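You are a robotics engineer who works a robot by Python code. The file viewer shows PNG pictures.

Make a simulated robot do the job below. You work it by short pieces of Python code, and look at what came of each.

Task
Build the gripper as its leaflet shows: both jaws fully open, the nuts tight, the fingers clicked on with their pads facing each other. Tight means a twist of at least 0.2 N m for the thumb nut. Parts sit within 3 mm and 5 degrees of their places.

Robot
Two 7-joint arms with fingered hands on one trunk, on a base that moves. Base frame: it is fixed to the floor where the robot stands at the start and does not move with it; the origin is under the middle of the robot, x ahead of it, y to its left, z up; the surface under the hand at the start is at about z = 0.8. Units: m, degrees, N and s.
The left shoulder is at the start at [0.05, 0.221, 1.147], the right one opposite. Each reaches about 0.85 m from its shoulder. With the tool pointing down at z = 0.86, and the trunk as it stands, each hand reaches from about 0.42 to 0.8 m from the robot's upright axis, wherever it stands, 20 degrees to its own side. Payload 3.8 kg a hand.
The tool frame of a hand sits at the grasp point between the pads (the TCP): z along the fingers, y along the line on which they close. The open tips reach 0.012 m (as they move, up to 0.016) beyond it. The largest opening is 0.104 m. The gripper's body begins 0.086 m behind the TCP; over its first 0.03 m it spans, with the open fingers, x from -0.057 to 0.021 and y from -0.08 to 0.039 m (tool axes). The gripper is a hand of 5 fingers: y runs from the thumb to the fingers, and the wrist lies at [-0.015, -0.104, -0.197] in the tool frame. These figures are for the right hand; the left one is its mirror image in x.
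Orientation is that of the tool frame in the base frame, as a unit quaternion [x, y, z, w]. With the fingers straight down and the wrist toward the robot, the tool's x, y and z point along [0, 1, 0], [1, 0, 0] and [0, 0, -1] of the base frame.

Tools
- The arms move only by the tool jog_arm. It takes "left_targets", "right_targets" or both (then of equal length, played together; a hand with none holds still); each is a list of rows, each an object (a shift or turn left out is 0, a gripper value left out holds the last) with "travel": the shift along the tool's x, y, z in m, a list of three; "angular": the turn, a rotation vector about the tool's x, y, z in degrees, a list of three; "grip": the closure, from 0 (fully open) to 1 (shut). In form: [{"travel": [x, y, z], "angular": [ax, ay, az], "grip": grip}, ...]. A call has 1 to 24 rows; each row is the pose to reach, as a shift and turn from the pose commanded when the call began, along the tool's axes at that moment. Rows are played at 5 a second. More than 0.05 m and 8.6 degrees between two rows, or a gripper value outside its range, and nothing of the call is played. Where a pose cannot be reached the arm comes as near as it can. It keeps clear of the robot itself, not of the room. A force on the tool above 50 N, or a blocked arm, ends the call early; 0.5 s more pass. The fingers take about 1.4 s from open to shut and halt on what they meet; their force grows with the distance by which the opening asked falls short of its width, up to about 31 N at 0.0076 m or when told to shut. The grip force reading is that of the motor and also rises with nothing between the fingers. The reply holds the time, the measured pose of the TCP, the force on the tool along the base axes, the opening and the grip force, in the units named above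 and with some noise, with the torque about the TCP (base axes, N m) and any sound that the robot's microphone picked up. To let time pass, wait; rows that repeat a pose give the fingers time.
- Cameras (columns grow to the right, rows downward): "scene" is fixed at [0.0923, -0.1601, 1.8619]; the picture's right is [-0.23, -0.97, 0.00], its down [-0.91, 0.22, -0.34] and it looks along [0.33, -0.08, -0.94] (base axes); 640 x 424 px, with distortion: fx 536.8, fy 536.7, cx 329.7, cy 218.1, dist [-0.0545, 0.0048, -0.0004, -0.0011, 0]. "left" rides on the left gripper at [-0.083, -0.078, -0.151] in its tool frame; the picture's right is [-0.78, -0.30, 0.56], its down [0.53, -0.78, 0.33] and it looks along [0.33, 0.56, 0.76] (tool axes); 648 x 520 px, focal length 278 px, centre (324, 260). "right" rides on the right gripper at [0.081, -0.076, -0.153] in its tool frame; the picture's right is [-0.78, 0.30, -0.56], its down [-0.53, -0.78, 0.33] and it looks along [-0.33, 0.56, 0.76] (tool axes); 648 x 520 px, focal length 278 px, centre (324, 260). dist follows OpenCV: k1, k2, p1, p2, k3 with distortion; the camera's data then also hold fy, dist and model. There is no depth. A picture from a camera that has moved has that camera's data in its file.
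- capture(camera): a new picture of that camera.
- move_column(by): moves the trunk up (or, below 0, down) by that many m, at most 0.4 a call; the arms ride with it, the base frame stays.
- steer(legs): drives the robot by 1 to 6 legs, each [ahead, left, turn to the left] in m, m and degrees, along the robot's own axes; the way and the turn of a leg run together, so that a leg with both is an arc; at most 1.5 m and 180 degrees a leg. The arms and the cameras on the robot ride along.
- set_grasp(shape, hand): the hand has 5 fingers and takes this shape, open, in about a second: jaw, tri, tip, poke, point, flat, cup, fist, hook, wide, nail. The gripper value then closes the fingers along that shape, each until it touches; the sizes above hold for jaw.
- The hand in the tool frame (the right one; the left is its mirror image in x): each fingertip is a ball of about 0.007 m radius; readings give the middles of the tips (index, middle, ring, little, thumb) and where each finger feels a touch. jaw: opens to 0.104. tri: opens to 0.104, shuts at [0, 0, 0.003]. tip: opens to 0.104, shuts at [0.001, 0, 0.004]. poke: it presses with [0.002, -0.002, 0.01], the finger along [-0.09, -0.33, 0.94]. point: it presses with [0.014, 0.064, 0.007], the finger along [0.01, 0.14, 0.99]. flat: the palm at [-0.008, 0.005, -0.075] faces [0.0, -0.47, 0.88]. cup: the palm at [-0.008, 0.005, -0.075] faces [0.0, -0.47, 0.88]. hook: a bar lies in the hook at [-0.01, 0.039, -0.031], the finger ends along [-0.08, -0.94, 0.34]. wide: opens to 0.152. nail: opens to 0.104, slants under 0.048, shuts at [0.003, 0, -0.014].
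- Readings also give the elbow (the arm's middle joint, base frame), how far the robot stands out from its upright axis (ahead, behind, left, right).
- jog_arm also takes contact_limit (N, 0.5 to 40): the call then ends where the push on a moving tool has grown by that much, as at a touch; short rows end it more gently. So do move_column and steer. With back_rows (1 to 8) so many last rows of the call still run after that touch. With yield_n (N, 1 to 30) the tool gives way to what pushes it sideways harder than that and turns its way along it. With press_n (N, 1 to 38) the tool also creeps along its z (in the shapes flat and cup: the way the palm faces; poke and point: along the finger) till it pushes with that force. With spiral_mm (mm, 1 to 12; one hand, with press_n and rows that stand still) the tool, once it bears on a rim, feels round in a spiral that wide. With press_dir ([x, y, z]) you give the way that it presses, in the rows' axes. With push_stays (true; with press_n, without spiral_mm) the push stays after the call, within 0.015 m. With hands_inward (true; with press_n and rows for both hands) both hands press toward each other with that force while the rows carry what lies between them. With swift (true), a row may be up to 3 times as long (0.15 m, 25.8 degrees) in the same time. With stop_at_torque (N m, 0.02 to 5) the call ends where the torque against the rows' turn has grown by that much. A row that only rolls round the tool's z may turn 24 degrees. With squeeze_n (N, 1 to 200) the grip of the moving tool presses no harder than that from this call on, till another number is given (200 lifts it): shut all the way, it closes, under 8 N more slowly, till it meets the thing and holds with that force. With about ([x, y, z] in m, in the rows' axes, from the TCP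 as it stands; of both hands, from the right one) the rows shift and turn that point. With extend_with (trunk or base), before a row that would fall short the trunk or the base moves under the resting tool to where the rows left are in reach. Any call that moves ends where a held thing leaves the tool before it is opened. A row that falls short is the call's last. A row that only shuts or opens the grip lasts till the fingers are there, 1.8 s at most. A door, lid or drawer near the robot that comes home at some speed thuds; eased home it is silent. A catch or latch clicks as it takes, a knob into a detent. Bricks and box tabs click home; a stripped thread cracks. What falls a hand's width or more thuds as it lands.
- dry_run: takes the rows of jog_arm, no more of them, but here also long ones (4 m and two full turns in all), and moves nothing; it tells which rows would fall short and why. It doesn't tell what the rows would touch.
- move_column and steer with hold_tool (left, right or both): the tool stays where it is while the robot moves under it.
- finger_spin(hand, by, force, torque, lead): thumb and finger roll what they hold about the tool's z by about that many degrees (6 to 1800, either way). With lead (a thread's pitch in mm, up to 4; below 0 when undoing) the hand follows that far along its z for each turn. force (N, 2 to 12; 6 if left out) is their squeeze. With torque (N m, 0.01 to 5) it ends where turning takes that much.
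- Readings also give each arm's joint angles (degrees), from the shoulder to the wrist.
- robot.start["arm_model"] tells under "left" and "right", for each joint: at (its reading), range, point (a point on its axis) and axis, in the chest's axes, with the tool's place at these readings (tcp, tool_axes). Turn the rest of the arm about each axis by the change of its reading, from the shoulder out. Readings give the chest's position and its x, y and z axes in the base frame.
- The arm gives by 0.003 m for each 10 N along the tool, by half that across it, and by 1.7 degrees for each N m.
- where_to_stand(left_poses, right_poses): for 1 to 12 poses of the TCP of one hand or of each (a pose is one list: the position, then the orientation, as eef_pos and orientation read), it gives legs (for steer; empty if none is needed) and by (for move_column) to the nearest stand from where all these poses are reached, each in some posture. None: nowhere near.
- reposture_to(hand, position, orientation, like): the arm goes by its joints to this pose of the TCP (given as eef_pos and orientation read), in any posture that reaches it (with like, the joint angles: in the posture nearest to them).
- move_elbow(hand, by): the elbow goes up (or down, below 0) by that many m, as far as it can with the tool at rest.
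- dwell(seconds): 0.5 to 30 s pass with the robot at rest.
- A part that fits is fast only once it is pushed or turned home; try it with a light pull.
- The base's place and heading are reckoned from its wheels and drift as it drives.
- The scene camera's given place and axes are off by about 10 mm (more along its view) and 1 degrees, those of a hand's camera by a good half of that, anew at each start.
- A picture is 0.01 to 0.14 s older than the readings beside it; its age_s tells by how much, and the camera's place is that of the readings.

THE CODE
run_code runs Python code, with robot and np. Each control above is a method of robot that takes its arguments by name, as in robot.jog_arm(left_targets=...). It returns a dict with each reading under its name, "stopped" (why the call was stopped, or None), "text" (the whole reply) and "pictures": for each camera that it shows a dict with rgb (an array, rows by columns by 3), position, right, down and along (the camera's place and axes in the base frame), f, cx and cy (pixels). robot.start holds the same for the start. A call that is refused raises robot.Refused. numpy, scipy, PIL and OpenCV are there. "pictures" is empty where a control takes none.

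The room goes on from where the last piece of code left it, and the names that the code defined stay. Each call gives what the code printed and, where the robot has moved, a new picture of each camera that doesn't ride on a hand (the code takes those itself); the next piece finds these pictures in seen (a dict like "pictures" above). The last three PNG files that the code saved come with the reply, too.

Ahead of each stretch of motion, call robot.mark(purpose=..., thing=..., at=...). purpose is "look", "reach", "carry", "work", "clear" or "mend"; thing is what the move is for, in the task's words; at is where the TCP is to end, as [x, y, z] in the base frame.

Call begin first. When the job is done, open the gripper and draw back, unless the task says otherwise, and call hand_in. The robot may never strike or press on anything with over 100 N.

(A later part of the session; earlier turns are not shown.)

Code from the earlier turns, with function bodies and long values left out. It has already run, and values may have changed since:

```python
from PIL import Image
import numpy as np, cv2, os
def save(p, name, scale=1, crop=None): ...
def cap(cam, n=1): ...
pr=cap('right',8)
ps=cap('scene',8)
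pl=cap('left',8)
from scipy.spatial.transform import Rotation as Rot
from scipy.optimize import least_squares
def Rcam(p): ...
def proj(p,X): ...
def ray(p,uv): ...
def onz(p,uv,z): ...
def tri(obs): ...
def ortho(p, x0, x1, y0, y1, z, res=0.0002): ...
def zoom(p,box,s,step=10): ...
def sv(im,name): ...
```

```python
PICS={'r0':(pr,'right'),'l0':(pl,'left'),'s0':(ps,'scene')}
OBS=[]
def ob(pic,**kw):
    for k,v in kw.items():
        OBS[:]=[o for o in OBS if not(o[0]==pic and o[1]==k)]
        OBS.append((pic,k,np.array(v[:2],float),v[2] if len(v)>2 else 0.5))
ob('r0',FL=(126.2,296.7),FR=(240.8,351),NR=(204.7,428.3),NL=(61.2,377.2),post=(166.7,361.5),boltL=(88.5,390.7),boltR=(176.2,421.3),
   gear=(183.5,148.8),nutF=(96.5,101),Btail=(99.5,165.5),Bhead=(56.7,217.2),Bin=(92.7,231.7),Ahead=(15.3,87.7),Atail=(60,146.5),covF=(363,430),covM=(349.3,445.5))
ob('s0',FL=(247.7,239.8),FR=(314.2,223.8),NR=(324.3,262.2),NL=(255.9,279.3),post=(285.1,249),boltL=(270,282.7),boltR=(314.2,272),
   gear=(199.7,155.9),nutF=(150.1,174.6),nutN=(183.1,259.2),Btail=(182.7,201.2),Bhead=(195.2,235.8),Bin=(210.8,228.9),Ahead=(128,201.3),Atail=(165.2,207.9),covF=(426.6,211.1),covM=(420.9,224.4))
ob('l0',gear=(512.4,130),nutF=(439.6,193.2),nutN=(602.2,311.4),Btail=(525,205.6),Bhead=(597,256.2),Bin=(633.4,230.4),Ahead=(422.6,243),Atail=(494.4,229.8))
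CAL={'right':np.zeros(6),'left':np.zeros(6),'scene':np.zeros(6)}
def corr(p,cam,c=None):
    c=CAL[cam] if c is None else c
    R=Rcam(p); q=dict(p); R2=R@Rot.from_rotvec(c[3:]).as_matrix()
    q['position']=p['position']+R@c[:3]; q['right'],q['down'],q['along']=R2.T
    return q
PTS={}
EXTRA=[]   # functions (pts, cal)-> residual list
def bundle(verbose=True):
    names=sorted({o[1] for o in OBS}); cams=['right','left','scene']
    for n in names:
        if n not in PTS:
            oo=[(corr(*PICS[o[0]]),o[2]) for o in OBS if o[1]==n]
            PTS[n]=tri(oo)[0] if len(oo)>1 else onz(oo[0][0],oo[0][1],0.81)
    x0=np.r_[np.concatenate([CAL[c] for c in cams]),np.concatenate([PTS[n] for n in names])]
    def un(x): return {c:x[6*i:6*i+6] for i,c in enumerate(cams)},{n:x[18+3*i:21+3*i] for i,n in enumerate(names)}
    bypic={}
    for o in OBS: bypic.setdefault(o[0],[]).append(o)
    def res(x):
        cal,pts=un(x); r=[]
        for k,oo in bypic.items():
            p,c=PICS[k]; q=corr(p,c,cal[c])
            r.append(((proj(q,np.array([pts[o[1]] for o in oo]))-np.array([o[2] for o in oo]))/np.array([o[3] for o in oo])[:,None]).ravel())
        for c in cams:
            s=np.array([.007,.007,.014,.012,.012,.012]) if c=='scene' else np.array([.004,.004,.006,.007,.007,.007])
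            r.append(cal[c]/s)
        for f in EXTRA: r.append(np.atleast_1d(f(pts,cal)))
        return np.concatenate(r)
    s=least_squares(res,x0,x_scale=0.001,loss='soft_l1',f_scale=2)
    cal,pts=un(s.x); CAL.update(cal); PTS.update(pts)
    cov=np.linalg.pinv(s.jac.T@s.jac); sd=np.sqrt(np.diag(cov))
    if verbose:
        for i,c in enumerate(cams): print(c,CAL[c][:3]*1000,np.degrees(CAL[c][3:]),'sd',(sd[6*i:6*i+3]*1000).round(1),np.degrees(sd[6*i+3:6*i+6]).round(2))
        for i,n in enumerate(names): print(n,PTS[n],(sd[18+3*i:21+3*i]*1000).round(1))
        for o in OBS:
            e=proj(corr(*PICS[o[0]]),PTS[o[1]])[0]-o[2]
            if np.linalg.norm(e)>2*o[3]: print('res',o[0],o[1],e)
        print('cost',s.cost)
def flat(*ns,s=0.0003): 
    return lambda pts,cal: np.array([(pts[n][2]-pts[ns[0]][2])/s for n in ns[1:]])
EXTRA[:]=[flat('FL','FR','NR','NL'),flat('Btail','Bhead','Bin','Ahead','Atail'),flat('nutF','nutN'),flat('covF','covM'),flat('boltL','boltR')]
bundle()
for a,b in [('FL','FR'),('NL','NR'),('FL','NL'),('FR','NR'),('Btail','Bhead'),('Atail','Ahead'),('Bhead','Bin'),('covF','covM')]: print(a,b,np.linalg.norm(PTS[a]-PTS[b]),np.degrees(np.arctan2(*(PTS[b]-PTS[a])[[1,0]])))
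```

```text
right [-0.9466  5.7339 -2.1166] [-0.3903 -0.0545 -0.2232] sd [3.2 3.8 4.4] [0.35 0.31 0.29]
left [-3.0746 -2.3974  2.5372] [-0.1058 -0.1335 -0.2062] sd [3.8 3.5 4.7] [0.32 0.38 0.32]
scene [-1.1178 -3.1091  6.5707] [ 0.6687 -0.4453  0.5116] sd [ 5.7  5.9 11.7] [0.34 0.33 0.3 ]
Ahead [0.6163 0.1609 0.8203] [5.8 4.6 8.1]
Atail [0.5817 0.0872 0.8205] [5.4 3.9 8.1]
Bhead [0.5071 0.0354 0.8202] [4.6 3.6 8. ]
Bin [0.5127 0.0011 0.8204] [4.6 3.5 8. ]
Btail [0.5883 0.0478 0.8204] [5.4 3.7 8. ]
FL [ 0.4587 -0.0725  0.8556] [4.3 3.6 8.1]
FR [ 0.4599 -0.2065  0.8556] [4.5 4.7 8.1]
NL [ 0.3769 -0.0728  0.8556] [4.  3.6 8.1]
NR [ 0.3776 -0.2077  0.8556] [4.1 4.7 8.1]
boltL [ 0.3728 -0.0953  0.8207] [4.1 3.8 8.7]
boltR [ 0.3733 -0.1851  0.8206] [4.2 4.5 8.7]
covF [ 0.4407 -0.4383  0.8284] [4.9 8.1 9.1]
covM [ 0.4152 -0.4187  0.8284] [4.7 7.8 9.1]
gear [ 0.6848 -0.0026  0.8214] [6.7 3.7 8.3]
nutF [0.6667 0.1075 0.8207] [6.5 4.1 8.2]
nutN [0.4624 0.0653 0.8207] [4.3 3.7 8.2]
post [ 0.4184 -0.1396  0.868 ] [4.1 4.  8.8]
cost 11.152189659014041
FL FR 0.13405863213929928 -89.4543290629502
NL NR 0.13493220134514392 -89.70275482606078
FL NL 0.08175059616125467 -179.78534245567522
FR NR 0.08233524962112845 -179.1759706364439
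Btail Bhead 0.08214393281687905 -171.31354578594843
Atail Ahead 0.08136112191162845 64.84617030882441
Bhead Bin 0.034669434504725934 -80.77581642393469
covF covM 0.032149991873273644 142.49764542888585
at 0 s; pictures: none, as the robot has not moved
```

```python
def grid(im,x0,x1,y0,y1,res,step=0.01):
    im=im.copy()
    for x in np.arange(np.ceil(x0/step)*step,x1,step):
        j=int(round((x1-x)/res)); cv2.line(im,(0,j),(10,j),(255,255,0),1); cv2.putText(im,'%.0f'%(x*1000),(12,j+4),cv2.FONT_HERSHEY_SIMPLEX,.4,(255,255,0),1)
    for y in np.arange(np.ceil(y0/step)*step,y1,step):
        i=int(round((y1-y)/res)); cv2.line(im,(i,0),(i,10),(255,255,0),1); cv2.putText(im,'%.0f'%(y*1000),(i-14,22),cv2.FONT_HERSHEY_SIMPLEX,.4,(255,255,0),1)
    return im
def orth(k,x0,x1,y0,y1,z,res=0.0002,step=0.01):
    p=corr(*PICS[k]) if isinstance(k,str) else k
    return grid(ortho(p,x0,x1,y0,y1,z,res),x0,x1,y0,y1,res,step)
sv(np.hstack([orth('r0',.49,.71,-.03,.12,.8205),orth('l0',.49,.71,-.03,.12,.8205)]),'a.png')
sv(orth('r0',.355,.48,-.22,-.06,.8556,0.000125),'b.png')
def pose(r,h): return np.array(r[h+'_eef_pos']),Rot.from_quat(r[h+'_orientation'])
ims=[]
for k,h in (('r0','right'),('l0','left')):
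    p=corr(*PICS[k]); t,R=pose(robot.start,h); tips=R.apply(np.array(robot.start[h+'_fingertips']))+t
    box=(260,200,440,450) if h=='right' else (208,200,400,450)
    im=zoom(p,box,4)
    for T in tips:
        uv=proj(p,T)[0]; d=((T-p['position'])@Rcam(p))[2]
        cv2.circle(im,(int((uv[0]-box[0])*4),int((uv[1]-box[1])*4)),int(4*278*.007/d),(255,0,0),1)
    ims.append(im)
sv(np.hstack(ims),'c.png')
```

```text
at 0 s; pictures: a.png, b.png, c.png
```

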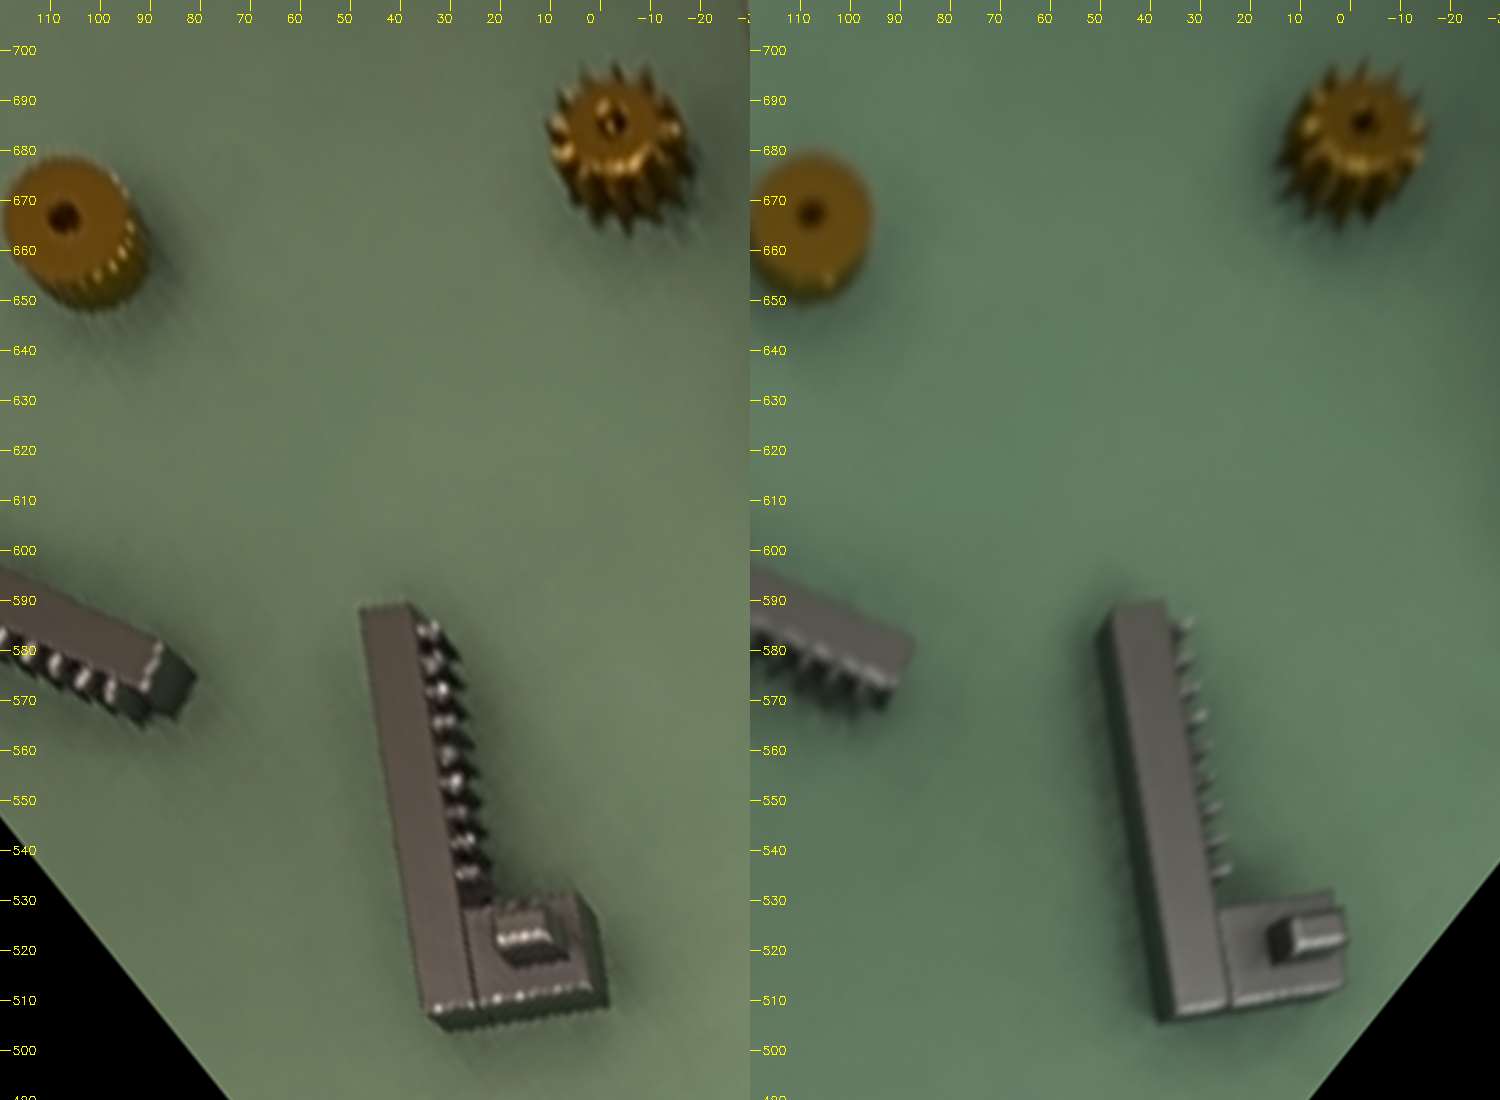

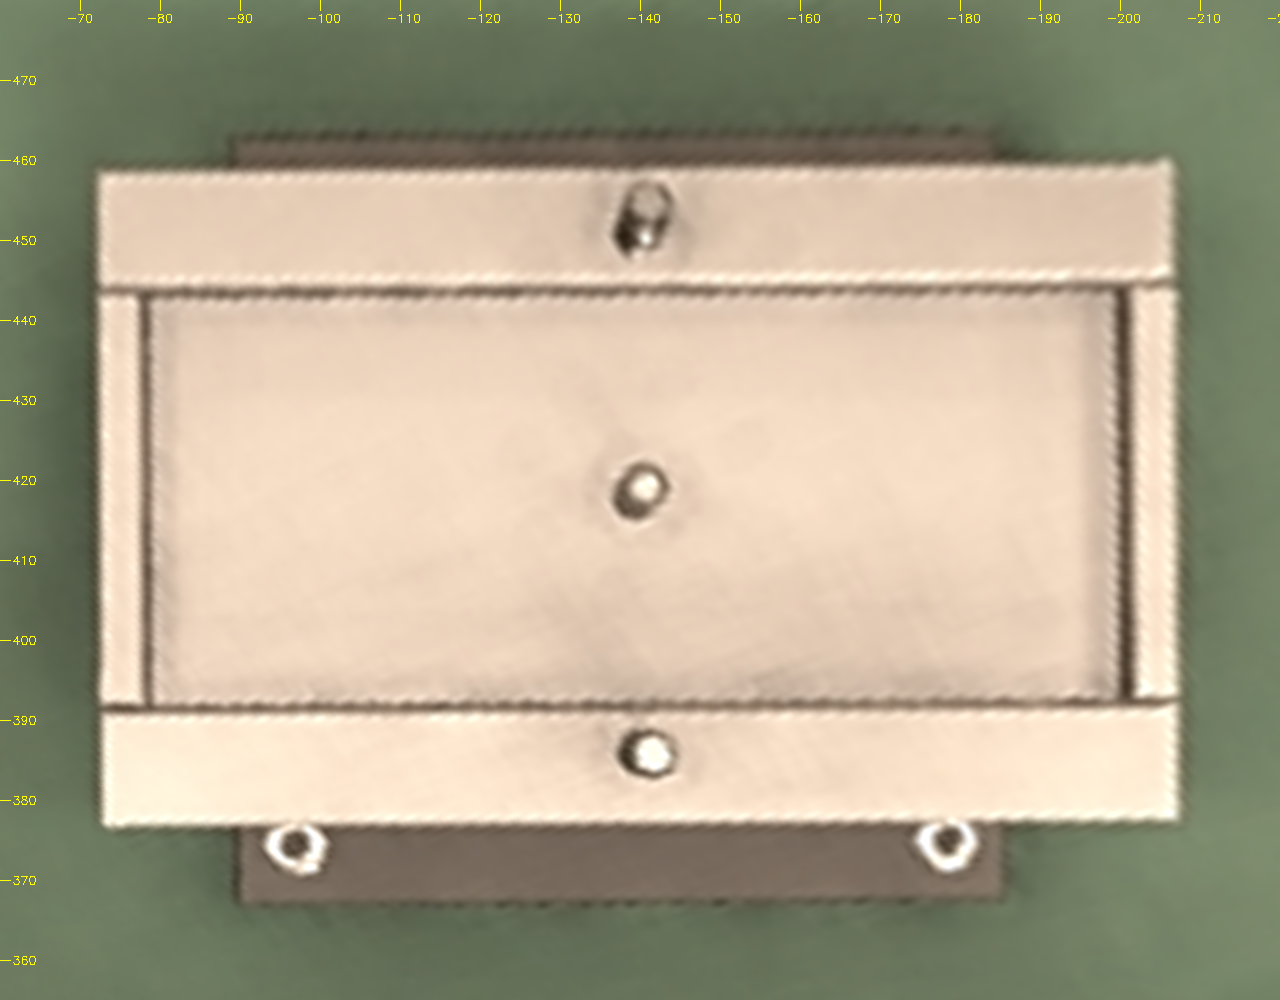

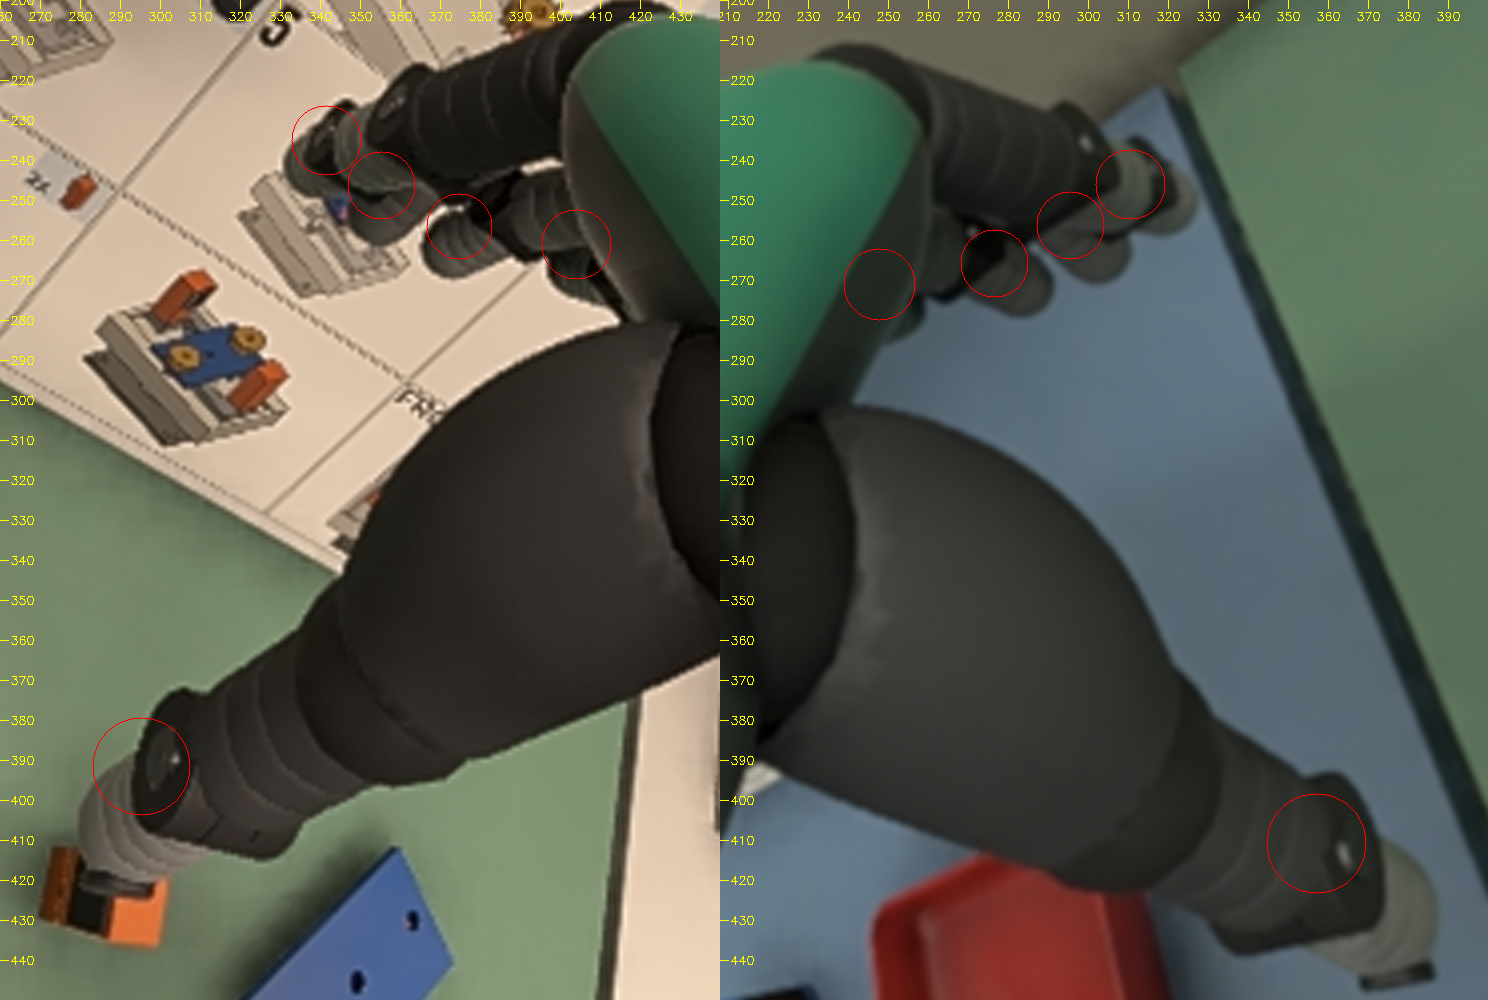

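```python
def gam(im,g=0.6): return (255*(im/255.)**g).astype(np.uint8)
a=gam(zoom(pr,(325,220,395,280),10)); b=gam(zoom(pl,(265,225,335,285),10))
c=gam(zoom(pr,(270,375,340,435),10)); d=gam(zoom(pl,(330,395,400,455),10))
sv(np.vstack([np.hstack([a,b]),np.hstack([c,d])]),'a.png')
```

```text
at 0 s; pictures: a.png
```

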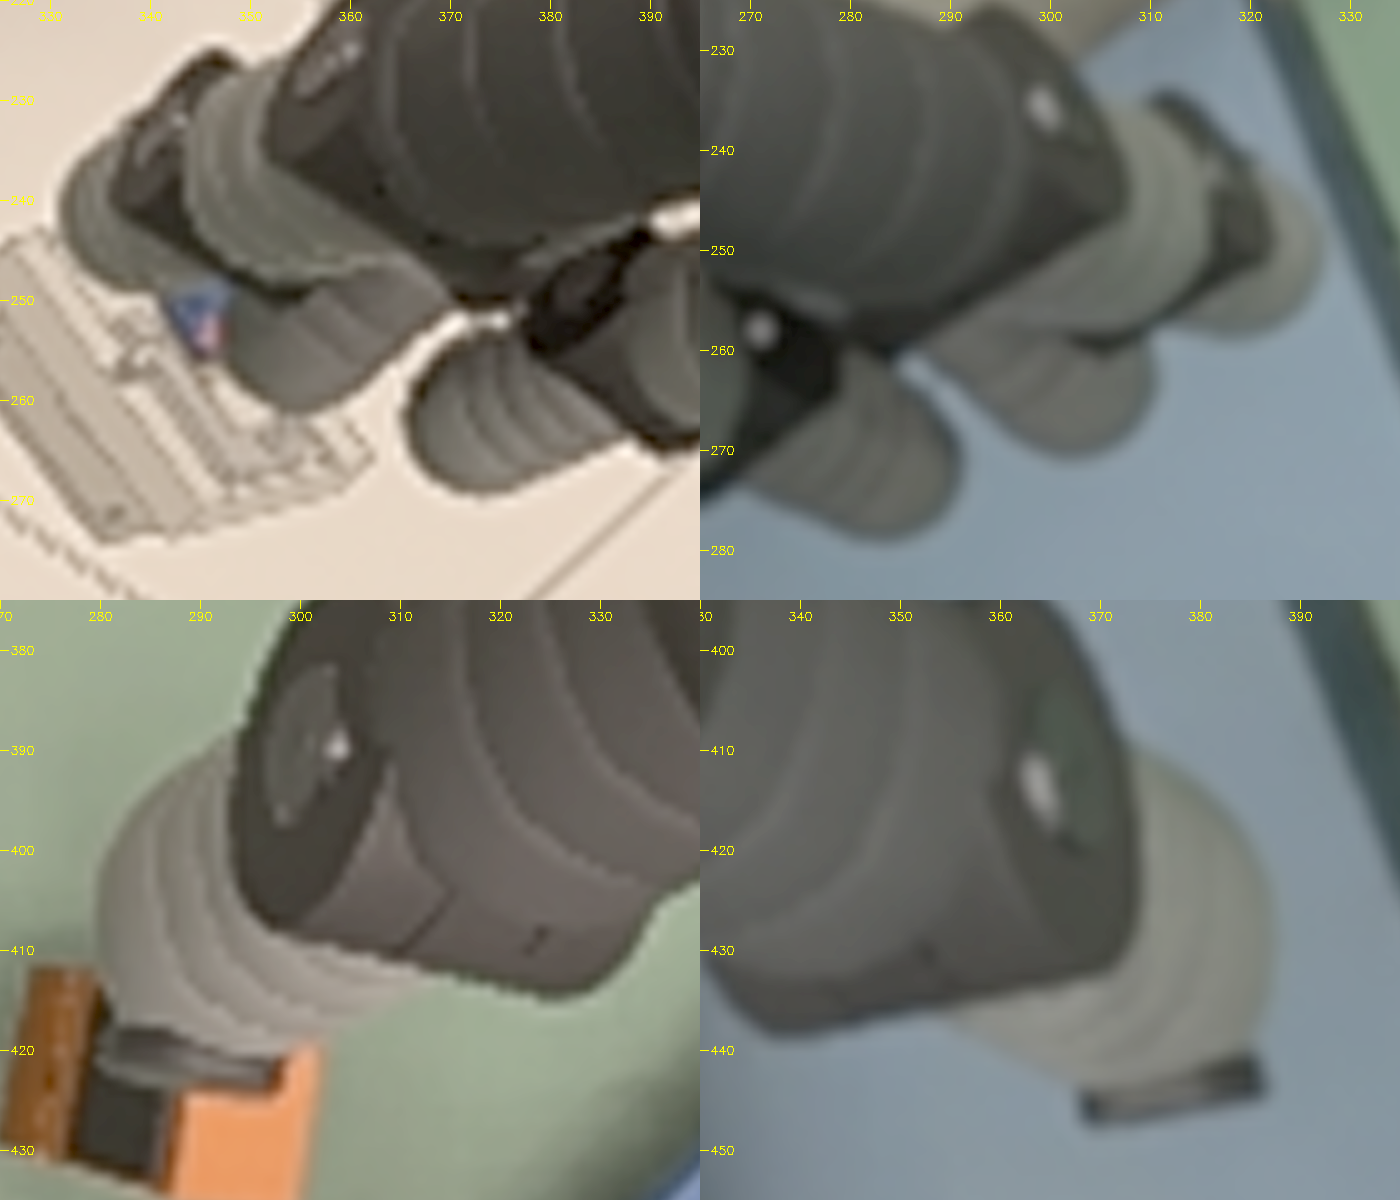

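```python
KNOWN=[]  # (pic, X, uv, sigma)
def tipsobs(k,r,h,d):
    t,R=pose(r,h); tips=R.apply(np.array(r[h+'_fingertips']))+t
    for i,(u,v,s) in d.items(): KNOWN.append((k,tips[i],np.array([u,v]),s))
tipsobs('r0',robot.start,'right',{0:(339.2,240.8,1.2),1:(355.2,252.9,1.2),2:(373.5,261.2,1.2),4:(293.5,406,2.5)})
tipsobs('l0',robot.start,'left',{0:(319,250.4,1.2),1:(302.5,263,1.2),2:(283.2,271.1,1.2),4:(373.3,429,2.5)})
def knownres(pts,cal):
    return np.concatenate([(proj(corr(PICS[k][0],PICS[k][1],cal[PICS[k][1]]),X)[0]-uv)/s for k,X,uv,s in KNOWN])
EXTRA.append(knownres)
bundle(); print(knownres(PTS,CAL).reshape(-1,2))
```

```text
right [-0.1144  1.1433  3.0284] [-0.3264  0.1147  0.0078] sd [1.2 1.3 1.8] [0.3  0.27 0.18]
left [-9.7185 -6.2013 11.149 ] [-0.0052 -0.1018 -0.085 ] sd [1.4 1.3 1.9] [0.3  0.35 0.22]
scene [ 0.4028 -3.9798 -3.726 ] [ 0.9197 -0.499   0.7053] sd [5.1 5.9 7. ] [0.32 0.3  0.22]
Ahead [0.6307 0.1667 0.8105] [2.8 1.7 4.2]
Atail [0.595  0.0914 0.8107] [2.4 1.2 4.2]
Bhead [0.5184 0.0385 0.8104] [1.9 1.1 4.2]
Bin [0.524  0.0035 0.8106] [1.9 1.1 4.2]
Btail [0.6016 0.051  0.8106] [2.5 1.1 4.2]
FL [ 0.4682 -0.0717  0.8467] [1.8 1.1 5. ]
FR [ 0.4691 -0.2085  0.8467] [2. 2. 5.]
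NL [ 0.3848 -0.0717  0.8467] [1.3 1.3 5. ]
NR [ 0.385  -0.2094  0.8468] [1.6 2.1 5. ]
boltL [ 0.3806 -0.0946  0.811 ] [1.5 1.4 5.5]
boltR [ 0.3808 -0.1863  0.811 ] [1.6 2.  5.5]
covF [ 0.4487 -0.4447  0.8192] [2.6 4.7 5.5]
covM [ 0.4228 -0.4246  0.8192] [2.4 4.4 5.5]
gear [ 0.7001 -0.0009  0.8119] [3.4 1.  4.6]
nutF [0.6821 0.1119 0.811 ] [3.2 1.4 4.4]
nutN [0.4728 0.0693 0.811 ] [1.6 1.2 4.4]
post [ 0.4268 -0.1401  0.8594] [1.6 1.4 6.4]
cost 17.529963638054568
[[ 0.668  -0.0204]
 [-0.915  -0.6434]
 [ 0.6069  1.0461]
 [-0.3841 -0.4289]
 [-0.314   0.6471]
 [ 0.4033 -1.0413]
 [-0.0832  0.4103]
 [-0.4646 -0.4733]]
at 0 s; pictures: none, as the robot has not moved
```

```python
for i in range(3):
    q=robot.capture(camera='left')['pictures']['left']; print(q['position'].tolist(),q['right'].tolist(),q['age_s'])
print(robot.start['left_eef_pos'],robot.start['left_orientation'],robot.start['left_fingertips'])
R_=corr(*PICS['r0']); S_=corr(*PICS['s0']); L_=corr(*PICS['l0'])
print('leaflet BL',tri([(R_,(160.5,238)),(S_,(233.5,204.5))]))
print('leaflet TL',tri([(R_,(293,7)),(S_,(194,79))]))
print('leaflet TR',tri([(R_,(534,255)),(S_,(418,31))]))
print('leaflet BR',onz(S_,(422.5,164),0.802))
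print('foot',onz(L_,(526,89),0.803),onz(L_,(647,163),0.803))
print('wall',onz(L_,(325,218),0.8),onz(L_,(600,3),0.8))
print('spacer1',onz(S_,(407,189),0.808),'spacer2',onz(S_,(480.5,266.5),0.808),'f1',onz(S_,(368.5,238),0.83),'f2',onz(S_,(405.5,277),0.83))
print('edge',onz(S_,(90,370),0.8),onz(S_,(500,280),0.8))
R0=Rot.from_matrix(np.array([[0,1,0],[1,0,0],[0,0,-1.]]).T)
def Ry(psi): return Rot.from_euler('z',psi,degrees=True)*R0
def yawof(R):
    y=R.apply([0,1,0]); return np.degrees(np.arctan2(y[1],y[0]))
ST=dict(robot.start)
def relrow(h,p,R,g=None):
    t,Rc=pose(ST,h); row={'travel':Rc.inv().apply(np.array(p)-t).tolist(),'angular':np.degrees((Rc.inv()*R).as_rotvec()).tolist()}
    if g is not None: row['grip']=float(g)
    return row
def dry(h,wps):
    r=robot.dry_run(**{h+'_targets':[relrow(h,p,Ry(y) if np.isscalar(y) else y) for p,y in wps]}); return r
r=dry('left',[((0.70,0,0.9),-45),((0.70,0,0.812),-45)]); print(r)
for y in (0,-30,-60,-90,-120):
    print(y,dry('left',[((0.5,0,0.9),y),((0.427,-0.14,0.9),y),((0.427,-0.14,0.85),y),((0.39,-0.17,0.85),y)])['text'])
sv(gam(zoom(ps,(350,170,500,300),8),0.8),'a.png')
```

```text
[0.4285, 0.1483, 1.1642] [-0.2964, -0.7753, -0.5577] 0.043
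[0.4285, 0.1483, 1.1642] [-0.2964, -0.7753, -0.5577] 0.043
[0.4285, 0.1483, 1.1642] [-0.2964, -0.7753, -0.5577] 0.043
[0.5063, 0.2311, 1.0126] [0.708, 0.707, 0.0, 0.001] [[-0.0054, 0.0581, 0.0029], [0.0106, 0.0593, 0.0039], [0.0283, 0.06, 0.0004], [0.0425, 0.0568, -0.0183], [0.0009, -0.0585, 0.0023]]
leaflet BL (array([ 0.541 , -0.0607,  0.8611]), [array([-0. , -3.3]), array([1.3, 1.3])])
leaflet TL (array([ 0.7116, -0.0534,  1.0635]), [array([-0.2, -0.1]), array([ 0.1, -0. ])])
leaflet TR (array([ 0.7097, -0.4725,  1.0667]), [array([ 0. , -0.6]), array([0.3, 0.3])])
leaflet BR [ 0.5634 -0.4748  0.802 ]
foot [ 0.7501 -0.0522  0.803 ] [ 0.5779 -0.0531  0.803 ]
wall [0.786  0.2851 0.8   ] [ 0.7971 -0.1785  0.8   ]
spacer1 [ 0.5117 -0.4226  0.808 ] spacer2 [ 0.3091 -0.5183  0.808 ] f1 [ 0.4179 -0.3095  0.83  ] f2 [ 0.3211 -0.359   0.83  ]
edge [0.297 0.285 0.8  ] [ 0.2738 -0.5503  0.8   ]
{'stopped': None, 'text': 'every row is in reach\nleft fingertips at the last pose, as now bent (base frame): [[0.737, -0.044, 0.81], [0.75, -0.033, 0.809], [0.763, -0.021, 0.813], [0.771, -0.009, 0.832], [0.659, 0.043, 0.811]]', 'every row is in reach': '', 'left fingertips at the last pose, as now bent (base frame)': [[0.737, -0.044, 0.81], [0.75, -0.033, 0.809], [0.763, -0.021, 0.813], [0.771, -0.009, 0.832], [0.659, 0.043, 0.811]], 'pictures': {}}
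0 every row is in reach
left fingertips at the last pose, as now bent (base frame): [[0.449, -0.175, 0.848], [0.45, -0.158, 0.847], [0.451, -0.141, 0.851], [0.448, -0.126, 0.87], [0.332, -0.169, 0.849]]
-30 every row is in reach
left fingertips at the last pose, as now bent (base frame): [[0.438, -0.203, 0.848], [0.448, -0.189, 0.847], [0.457, -0.175, 0.851], [0.462, -0.16, 0.87], [0.34, -0.14, 0.849]]
-60 every row is in reach
left fingertips at the last pose, as now bent (base frame): [[0.415, -0.222, 0.848], [0.43, -0.215, 0.847], [0.445, -0.207, 0.851], [0.457, -0.197, 0.87], [0.361, -0.118, 0.849]]
-90 every row is in reach
left fingertips at the last pose, as now bent (base frame): [[0.385, -0.227, 0.848], [0.402, -0.228, 0.847], [0.419, -0.229, 0.851], [0.434, -0.226, 0.87], [0.391, -0.11, 0.849]]
-120 every row is in reach
left fingertips at the last pose, as now bent (base frame): [[0.357, -0.216, 0.848], [0.371, -0.226, 0.847], [0.385, -0.235, 0.851], [0.4, -0.24, 0.87], [0.42, -0.118, 0.849]]
at 0 s; pictures: scene, a.png
```

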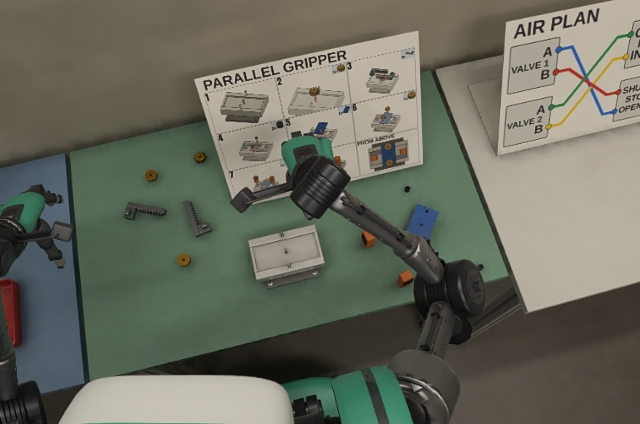

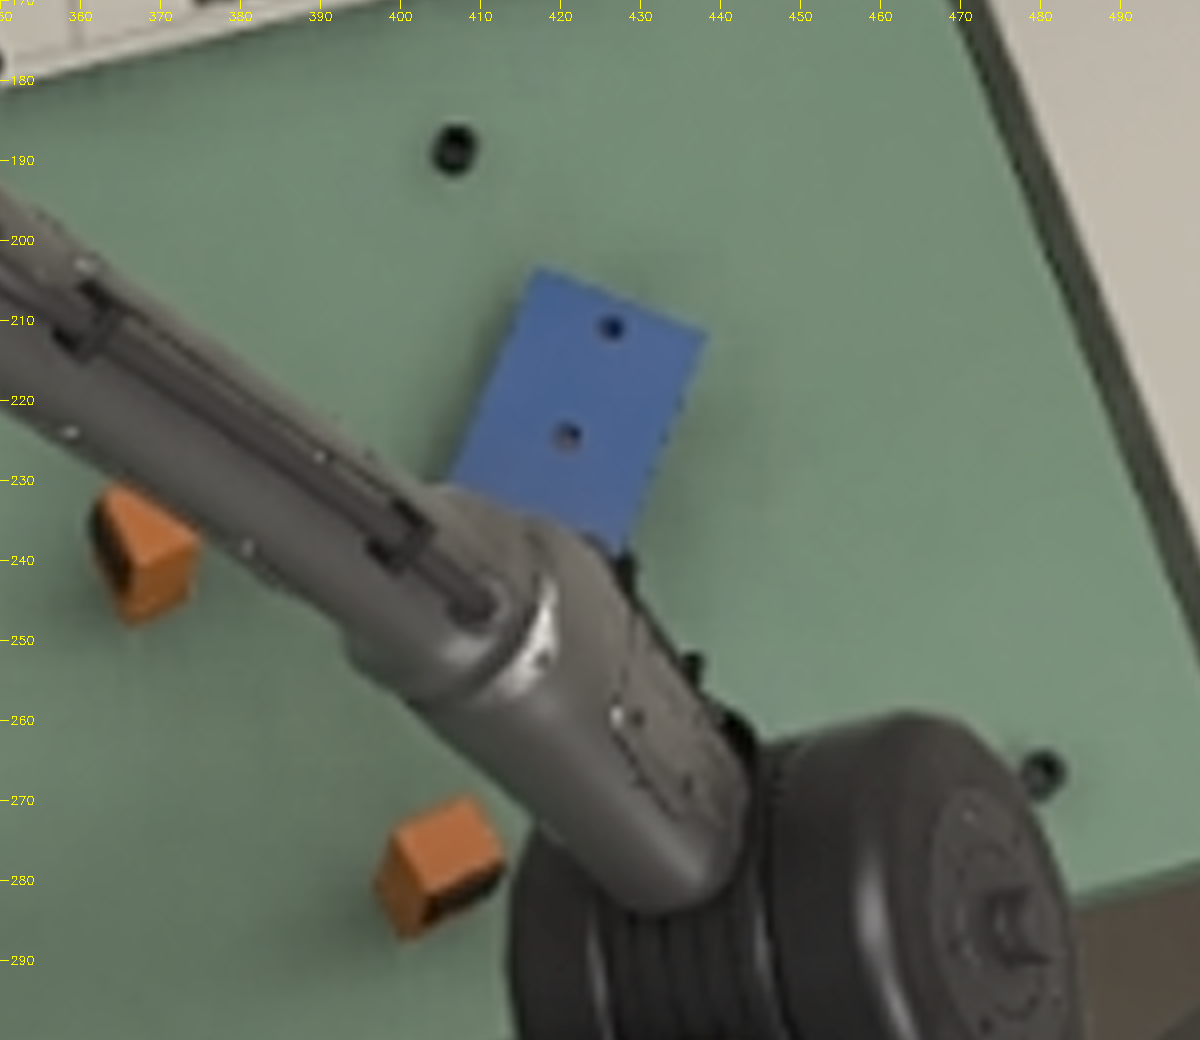

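```python
from scipy.spatial.transform import Slerp
LOG=[]
def upd(r,show=True,h=None):
    for k,v in r.items():
        if k not in('pictures',): ST[k]=v
    LOG.append(r)
    if show:
        for hh in ([h] if h else ['left','right']):
            t,R=pose(ST,hh); z=R.apply([0,0,1])
            print(hh,'t',ST['time_s'],t,'yaw %.2f'%yawof(R),'tilt',np.degrees(z[:2]).round(2),'F',ST[hh+'_wrist_force'],'T',ST[hh+'_torque'],'w',ST[hh+'_width'],'gf',ST[hh+'_grip_force'])
        std=set(robot.start.keys())
        ex={k:v for k,v in r.items() if k not in std}
        if r.get('stopped') or ex: print('  stopped:',r.get('stopped'),ex)
    return r
def asR(y): return Ry(y) if np.isscalar(y) else y
def curve(P,blend=0.04):
    P=[np.array(p,float) for p in P]; out=[P[0]]
    for i in range(1,len(P)-1):
        a,b,c=P[i-1],P[i],P[i+1]; la,lc=np.linalg.norm(b-a),np.linalg.norm(c-b)
        da=min(blend,la*(0.5 if i>1 else 0.7)); dc=min(blend,lc*(0.5 if i<len(P)-2 else 0.7))
        s=b+(a-b)/la*da; e=b+(c-b)/lc*dc
        for t in np.linspace(0,1,12): out.append((1-t)**2*s+2*t*(1-t)*b+t*t*e)
    out.append(P[-1]); return np.array(out)
def mkrows(h,pts,yaw=None,g=None,n=None,step=0.028,ang=6.0,blend=0.04,rs=(0,1),gs=(0,1),g0=None):
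    t,Rc=pose(ST,h); R=Rc if yaw is None else asR(yaw)
    C=curve([t]+list(pts),blend); s=np.r_[0,np.cumsum(np.linalg.norm(np.diff(C,axis=0),axis=1))]+np.arange(len(C))*1e-9
    rv=(Rc.inv()*R).as_rotvec(); A=np.degrees(np.linalg.norm(rv))
    if n is None: n=int(min(24,max(2,np.ceil(s[-1]/step)+1,np.ceil(A/ang/(rs[1]-rs[0]))+1)))
    u=np.arange(1,n+1)/n; a=min(0.25,2.0/n)
    e=np.where(u<a,u*u/(2*a),np.where(u>1-a,1-a-(1-u)**2/(2*a),u-a/2))/(1-a)
    rows=[]
    if g is not None and g0 is None: g0=GRIP[h]
    for ei in e:
        p=np.array([np.interp(ei*s[-1],s,C[:,k]) for k in range(3)])
        f=np.clip((ei-rs[0])/(rs[1]-rs[0]),0,1)
        row={'travel':Rc.inv().apply(p-t).tolist(),'angular':np.degrees(rv*f).tolist()}
        if g is not None: row['grip']=float(np.clip(g0+(g-g0)*np.clip((ei-gs[0])/(gs[1]-gs[0]),0,1),0,1))
        rows.append(row)
    return rows
GRIP={'left':0.,'right':0.}
def jog(h,rows,**kw):
    r=robot.jog_arm(**{h+'_targets':rows},**kw)
    gg=[x['grip'] for x in rows if 'grip' in x]
    if gg: GRIP[h]=gg[-1]
    return upd(r,h=h)
def jog2(L,Rr,**kw):
    r=robot.jog_arm(left_targets=L,right_targets=Rr,**kw)
    for h,rows in(('left',L),('right',Rr)):
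        gg=[x['grip'] for x in rows if 'grip' in x]
        if gg: GRIP[h]=gg[-1]
    return upd(r)
def shape(h,s):
    GRIP[h]=0.; r=upd(robot.set_grasp(shape=s,hand=h),h=h); print(np.array(ST[h+'_fingertips'])); return r
STS={}
def shot(k,cam,n=6):
    p=cap(cam,n); PICS[k]=(p,cam); STS[k]=dict(ST); return corr(p,cam)
robot.mark(purpose='reach',thing='gear',at=[0.70,-0.001,0.812])
shape('left','tip')
L=mkrows('left',[(0.61,0.10,0.94)],-28,g=0.35,n=11)
Rr=mkrows('right',[(0.44,-0.33,0.97)],60,n=11)
print(robot.dry_run(left_targets=L,right_targets=Rr)['text'])
jog2(L,Rr)
a=shot('l1','left'); b=shot('r1','right'); c=shot('s1','scene')
save(a,'a.png',2); save(b,'b.png',2)
print(np.array(ST['left_fingertips']),ST['left_joint angles'],ST['right_joint angles'],ST['chest position'])
```

```text
left t 0.9 [0.5062 0.2311 1.0126] yaw -0.08 tilt [ 0.08 -0.08] F [0.1, 0.1, 0.1] T [0.01, 0.0, -0.01] w 0.1031 gf 0.2
[[-0.0005  0.0581  0.0035]
 [ 0.0084 -0.004  -0.0428]
 [ 0.0251 -0.0077 -0.0496]
 [ 0.0372 -0.0083 -0.0566]
 [ 0.0009 -0.0585  0.0023]]
every row is in reach
left fingertips at the last pose, as now bent (base frame): [[0.662, 0.073, 0.938], [0.612, 0.111, 0.983], [0.616, 0.127, 0.991], [0.62, 0.138, 0.997], [0.559, 0.129, 0.939]]
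right fingertips at the last pose, as now bent (base frame): [[0.464, -0.276, 0.967], [0.479, -0.284, 0.966], [0.494, -0.292, 0.97], [0.506, -0.301, 0.989], [0.411, -0.38, 0.968]]
left t 3.6 [0.6118 0.0996 0.9404] yaw -28.15 tilt [-0.02  0.26] F [0.3, 0.0, 0.3] T [-0.04, 0.02, -0.01] w 0.0703 gf 0.1
right t 3.6 [ 0.4406 -0.3301  0.9705] yaw 60.20 tilt [0.25 0.05] F [0.1, 0.8, 0.7] T [0.0, -0.02, -0.06] w 0.1038 gf 0.0
  stopped: None {"left joints allow a turn about the tool's z of": [80.0, -80.0], "right joints allow a turn about the tool's z of": [110.0, -140.0]}
[[-0.0002  0.0405  0.0046]
 [ 0.0084 -0.0034 -0.0472]
 [ 0.0245 -0.0065 -0.0551]
 [ 0.0364 -0.0081 -0.0618]
 [-0.001  -0.0419  0.0036]] [55.4, 18.3, -27.9, 90.4, 37.0, -87.0, 3.5] [22.4, 58.7, 8.3, 109.5, 91.3, -92.6, -38.2] [0.0106, -0.0016, 1.1516]
at 4 s; pictures: scene, a.png, b.png
```

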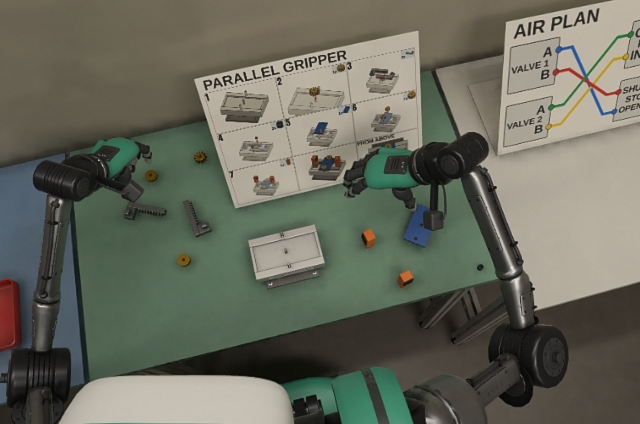

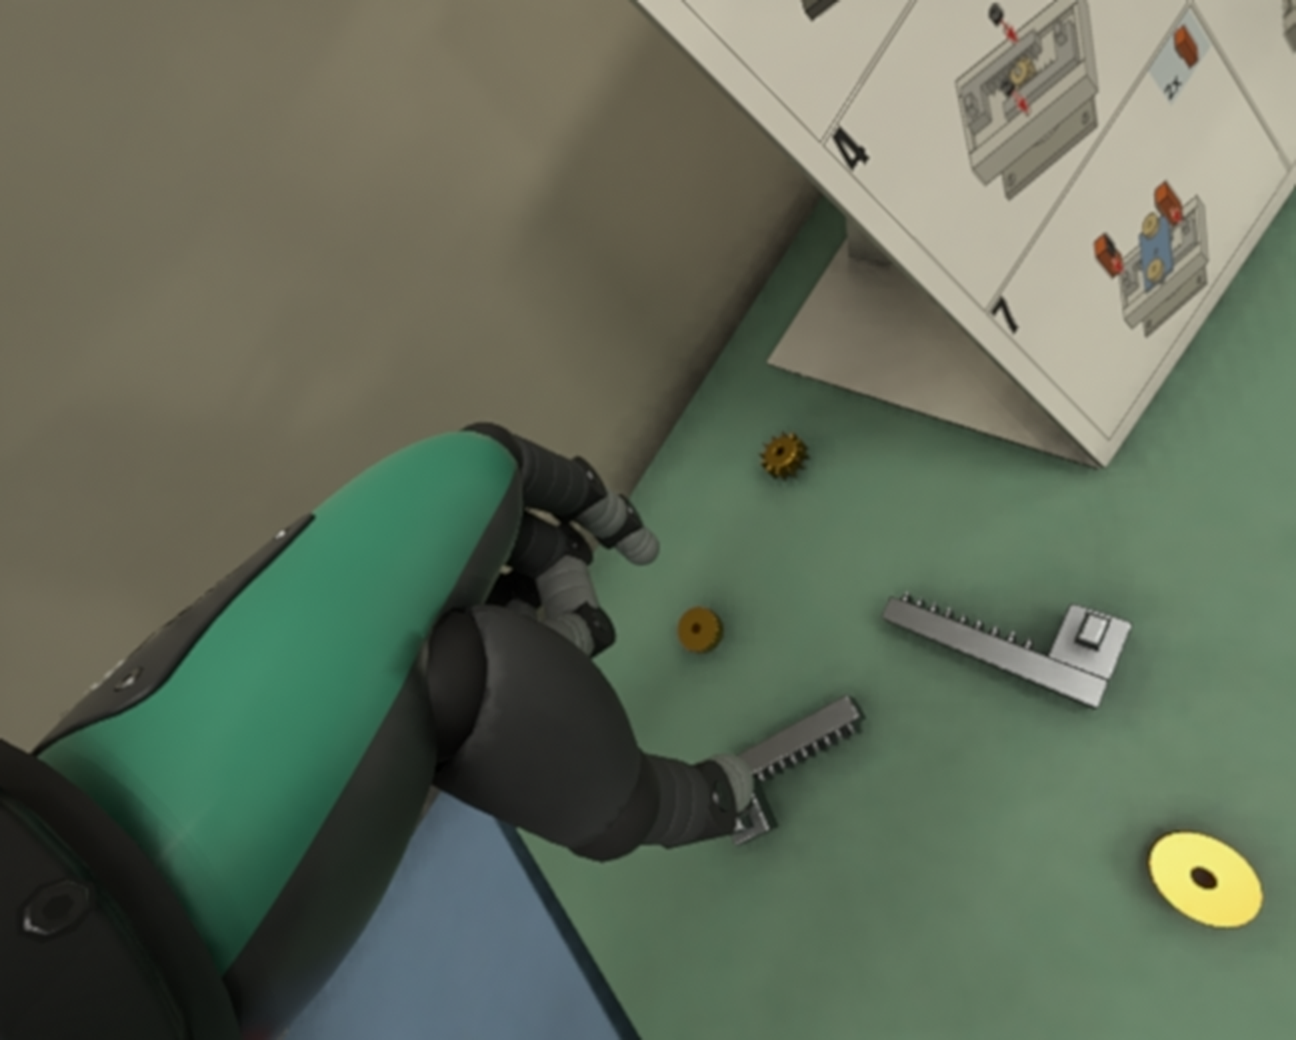

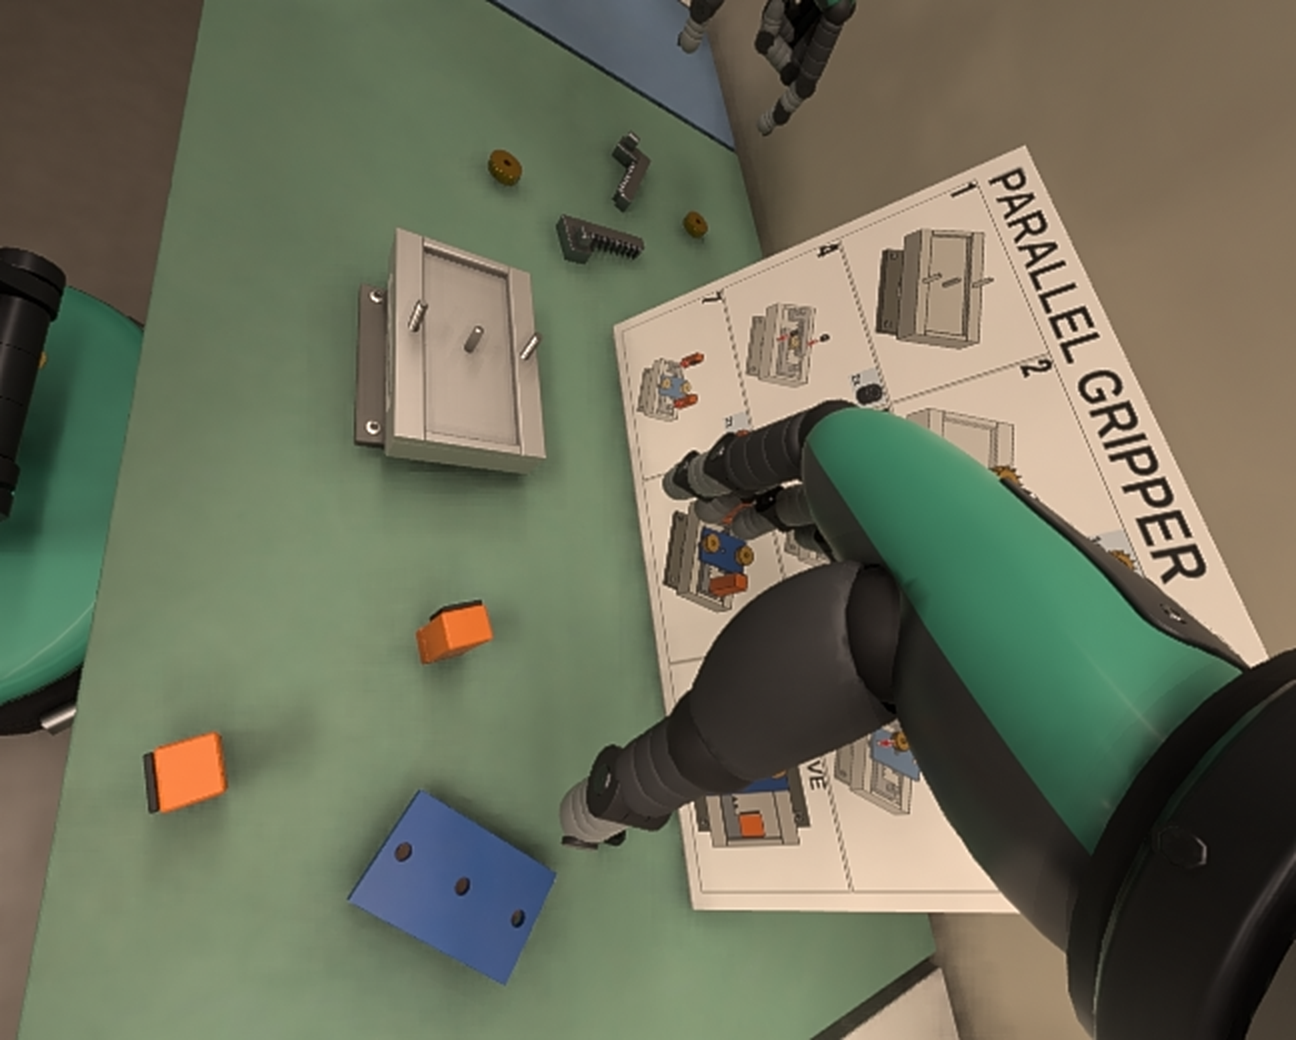

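```python
def patches(k,names,r=10,s=12,cols=5,g=0.75):
    p=corr(*PICS[k]); out=[]
    for n in names:
        uv=proj(p,PTS[n])[0] if isinstance(n,str) else np.array(n[1:]); n=n if isinstance(n,str) else n[0]
        u0,v0=np.round(uv).astype(int)
        im=gam(zoom(p,(u0-r,v0-r,u0+r,v0+r),s,step=5),g).copy()
        c=(int(round((uv[0]-u0+r)*s)),int(round((uv[1]-v0+r)*s)))
        cv2.drawMarker(im,c,(255,0,0),cv2.MARKER_CROSS,9,1)
        cv2.putText(im,'%s %.1f %.1f'%(n,uv[0],uv[1]),(30,2*r*s-6),cv2.FONT_HERSHEY_SIMPLEX,.5,(0,255,255),1); im[-1]=255; im[:,-1]=255
        out.append(im)
    while len(out)%cols: out.append(np.zeros_like(out[0]))
    return np.vstack([np.hstack(out[i:i+cols]) for i in range(0,len(out),cols)])
sv(patches('l1',['gear','nutF','nutN','Btail','Bhead','Bin','Atail']),'a.png')
sv(zoom(PICS['r1'][0],(170,105,285,245),9),'b.png')
sv(patches('r1',['FL','FR','NL','NR','post','boltL','boltR','nutF','nutN','Btail','Bhead','Bin','Atail','covF','covM']),'c.png')
```

```text
at 4 s; pictures: a.png, b.png, c.png
```

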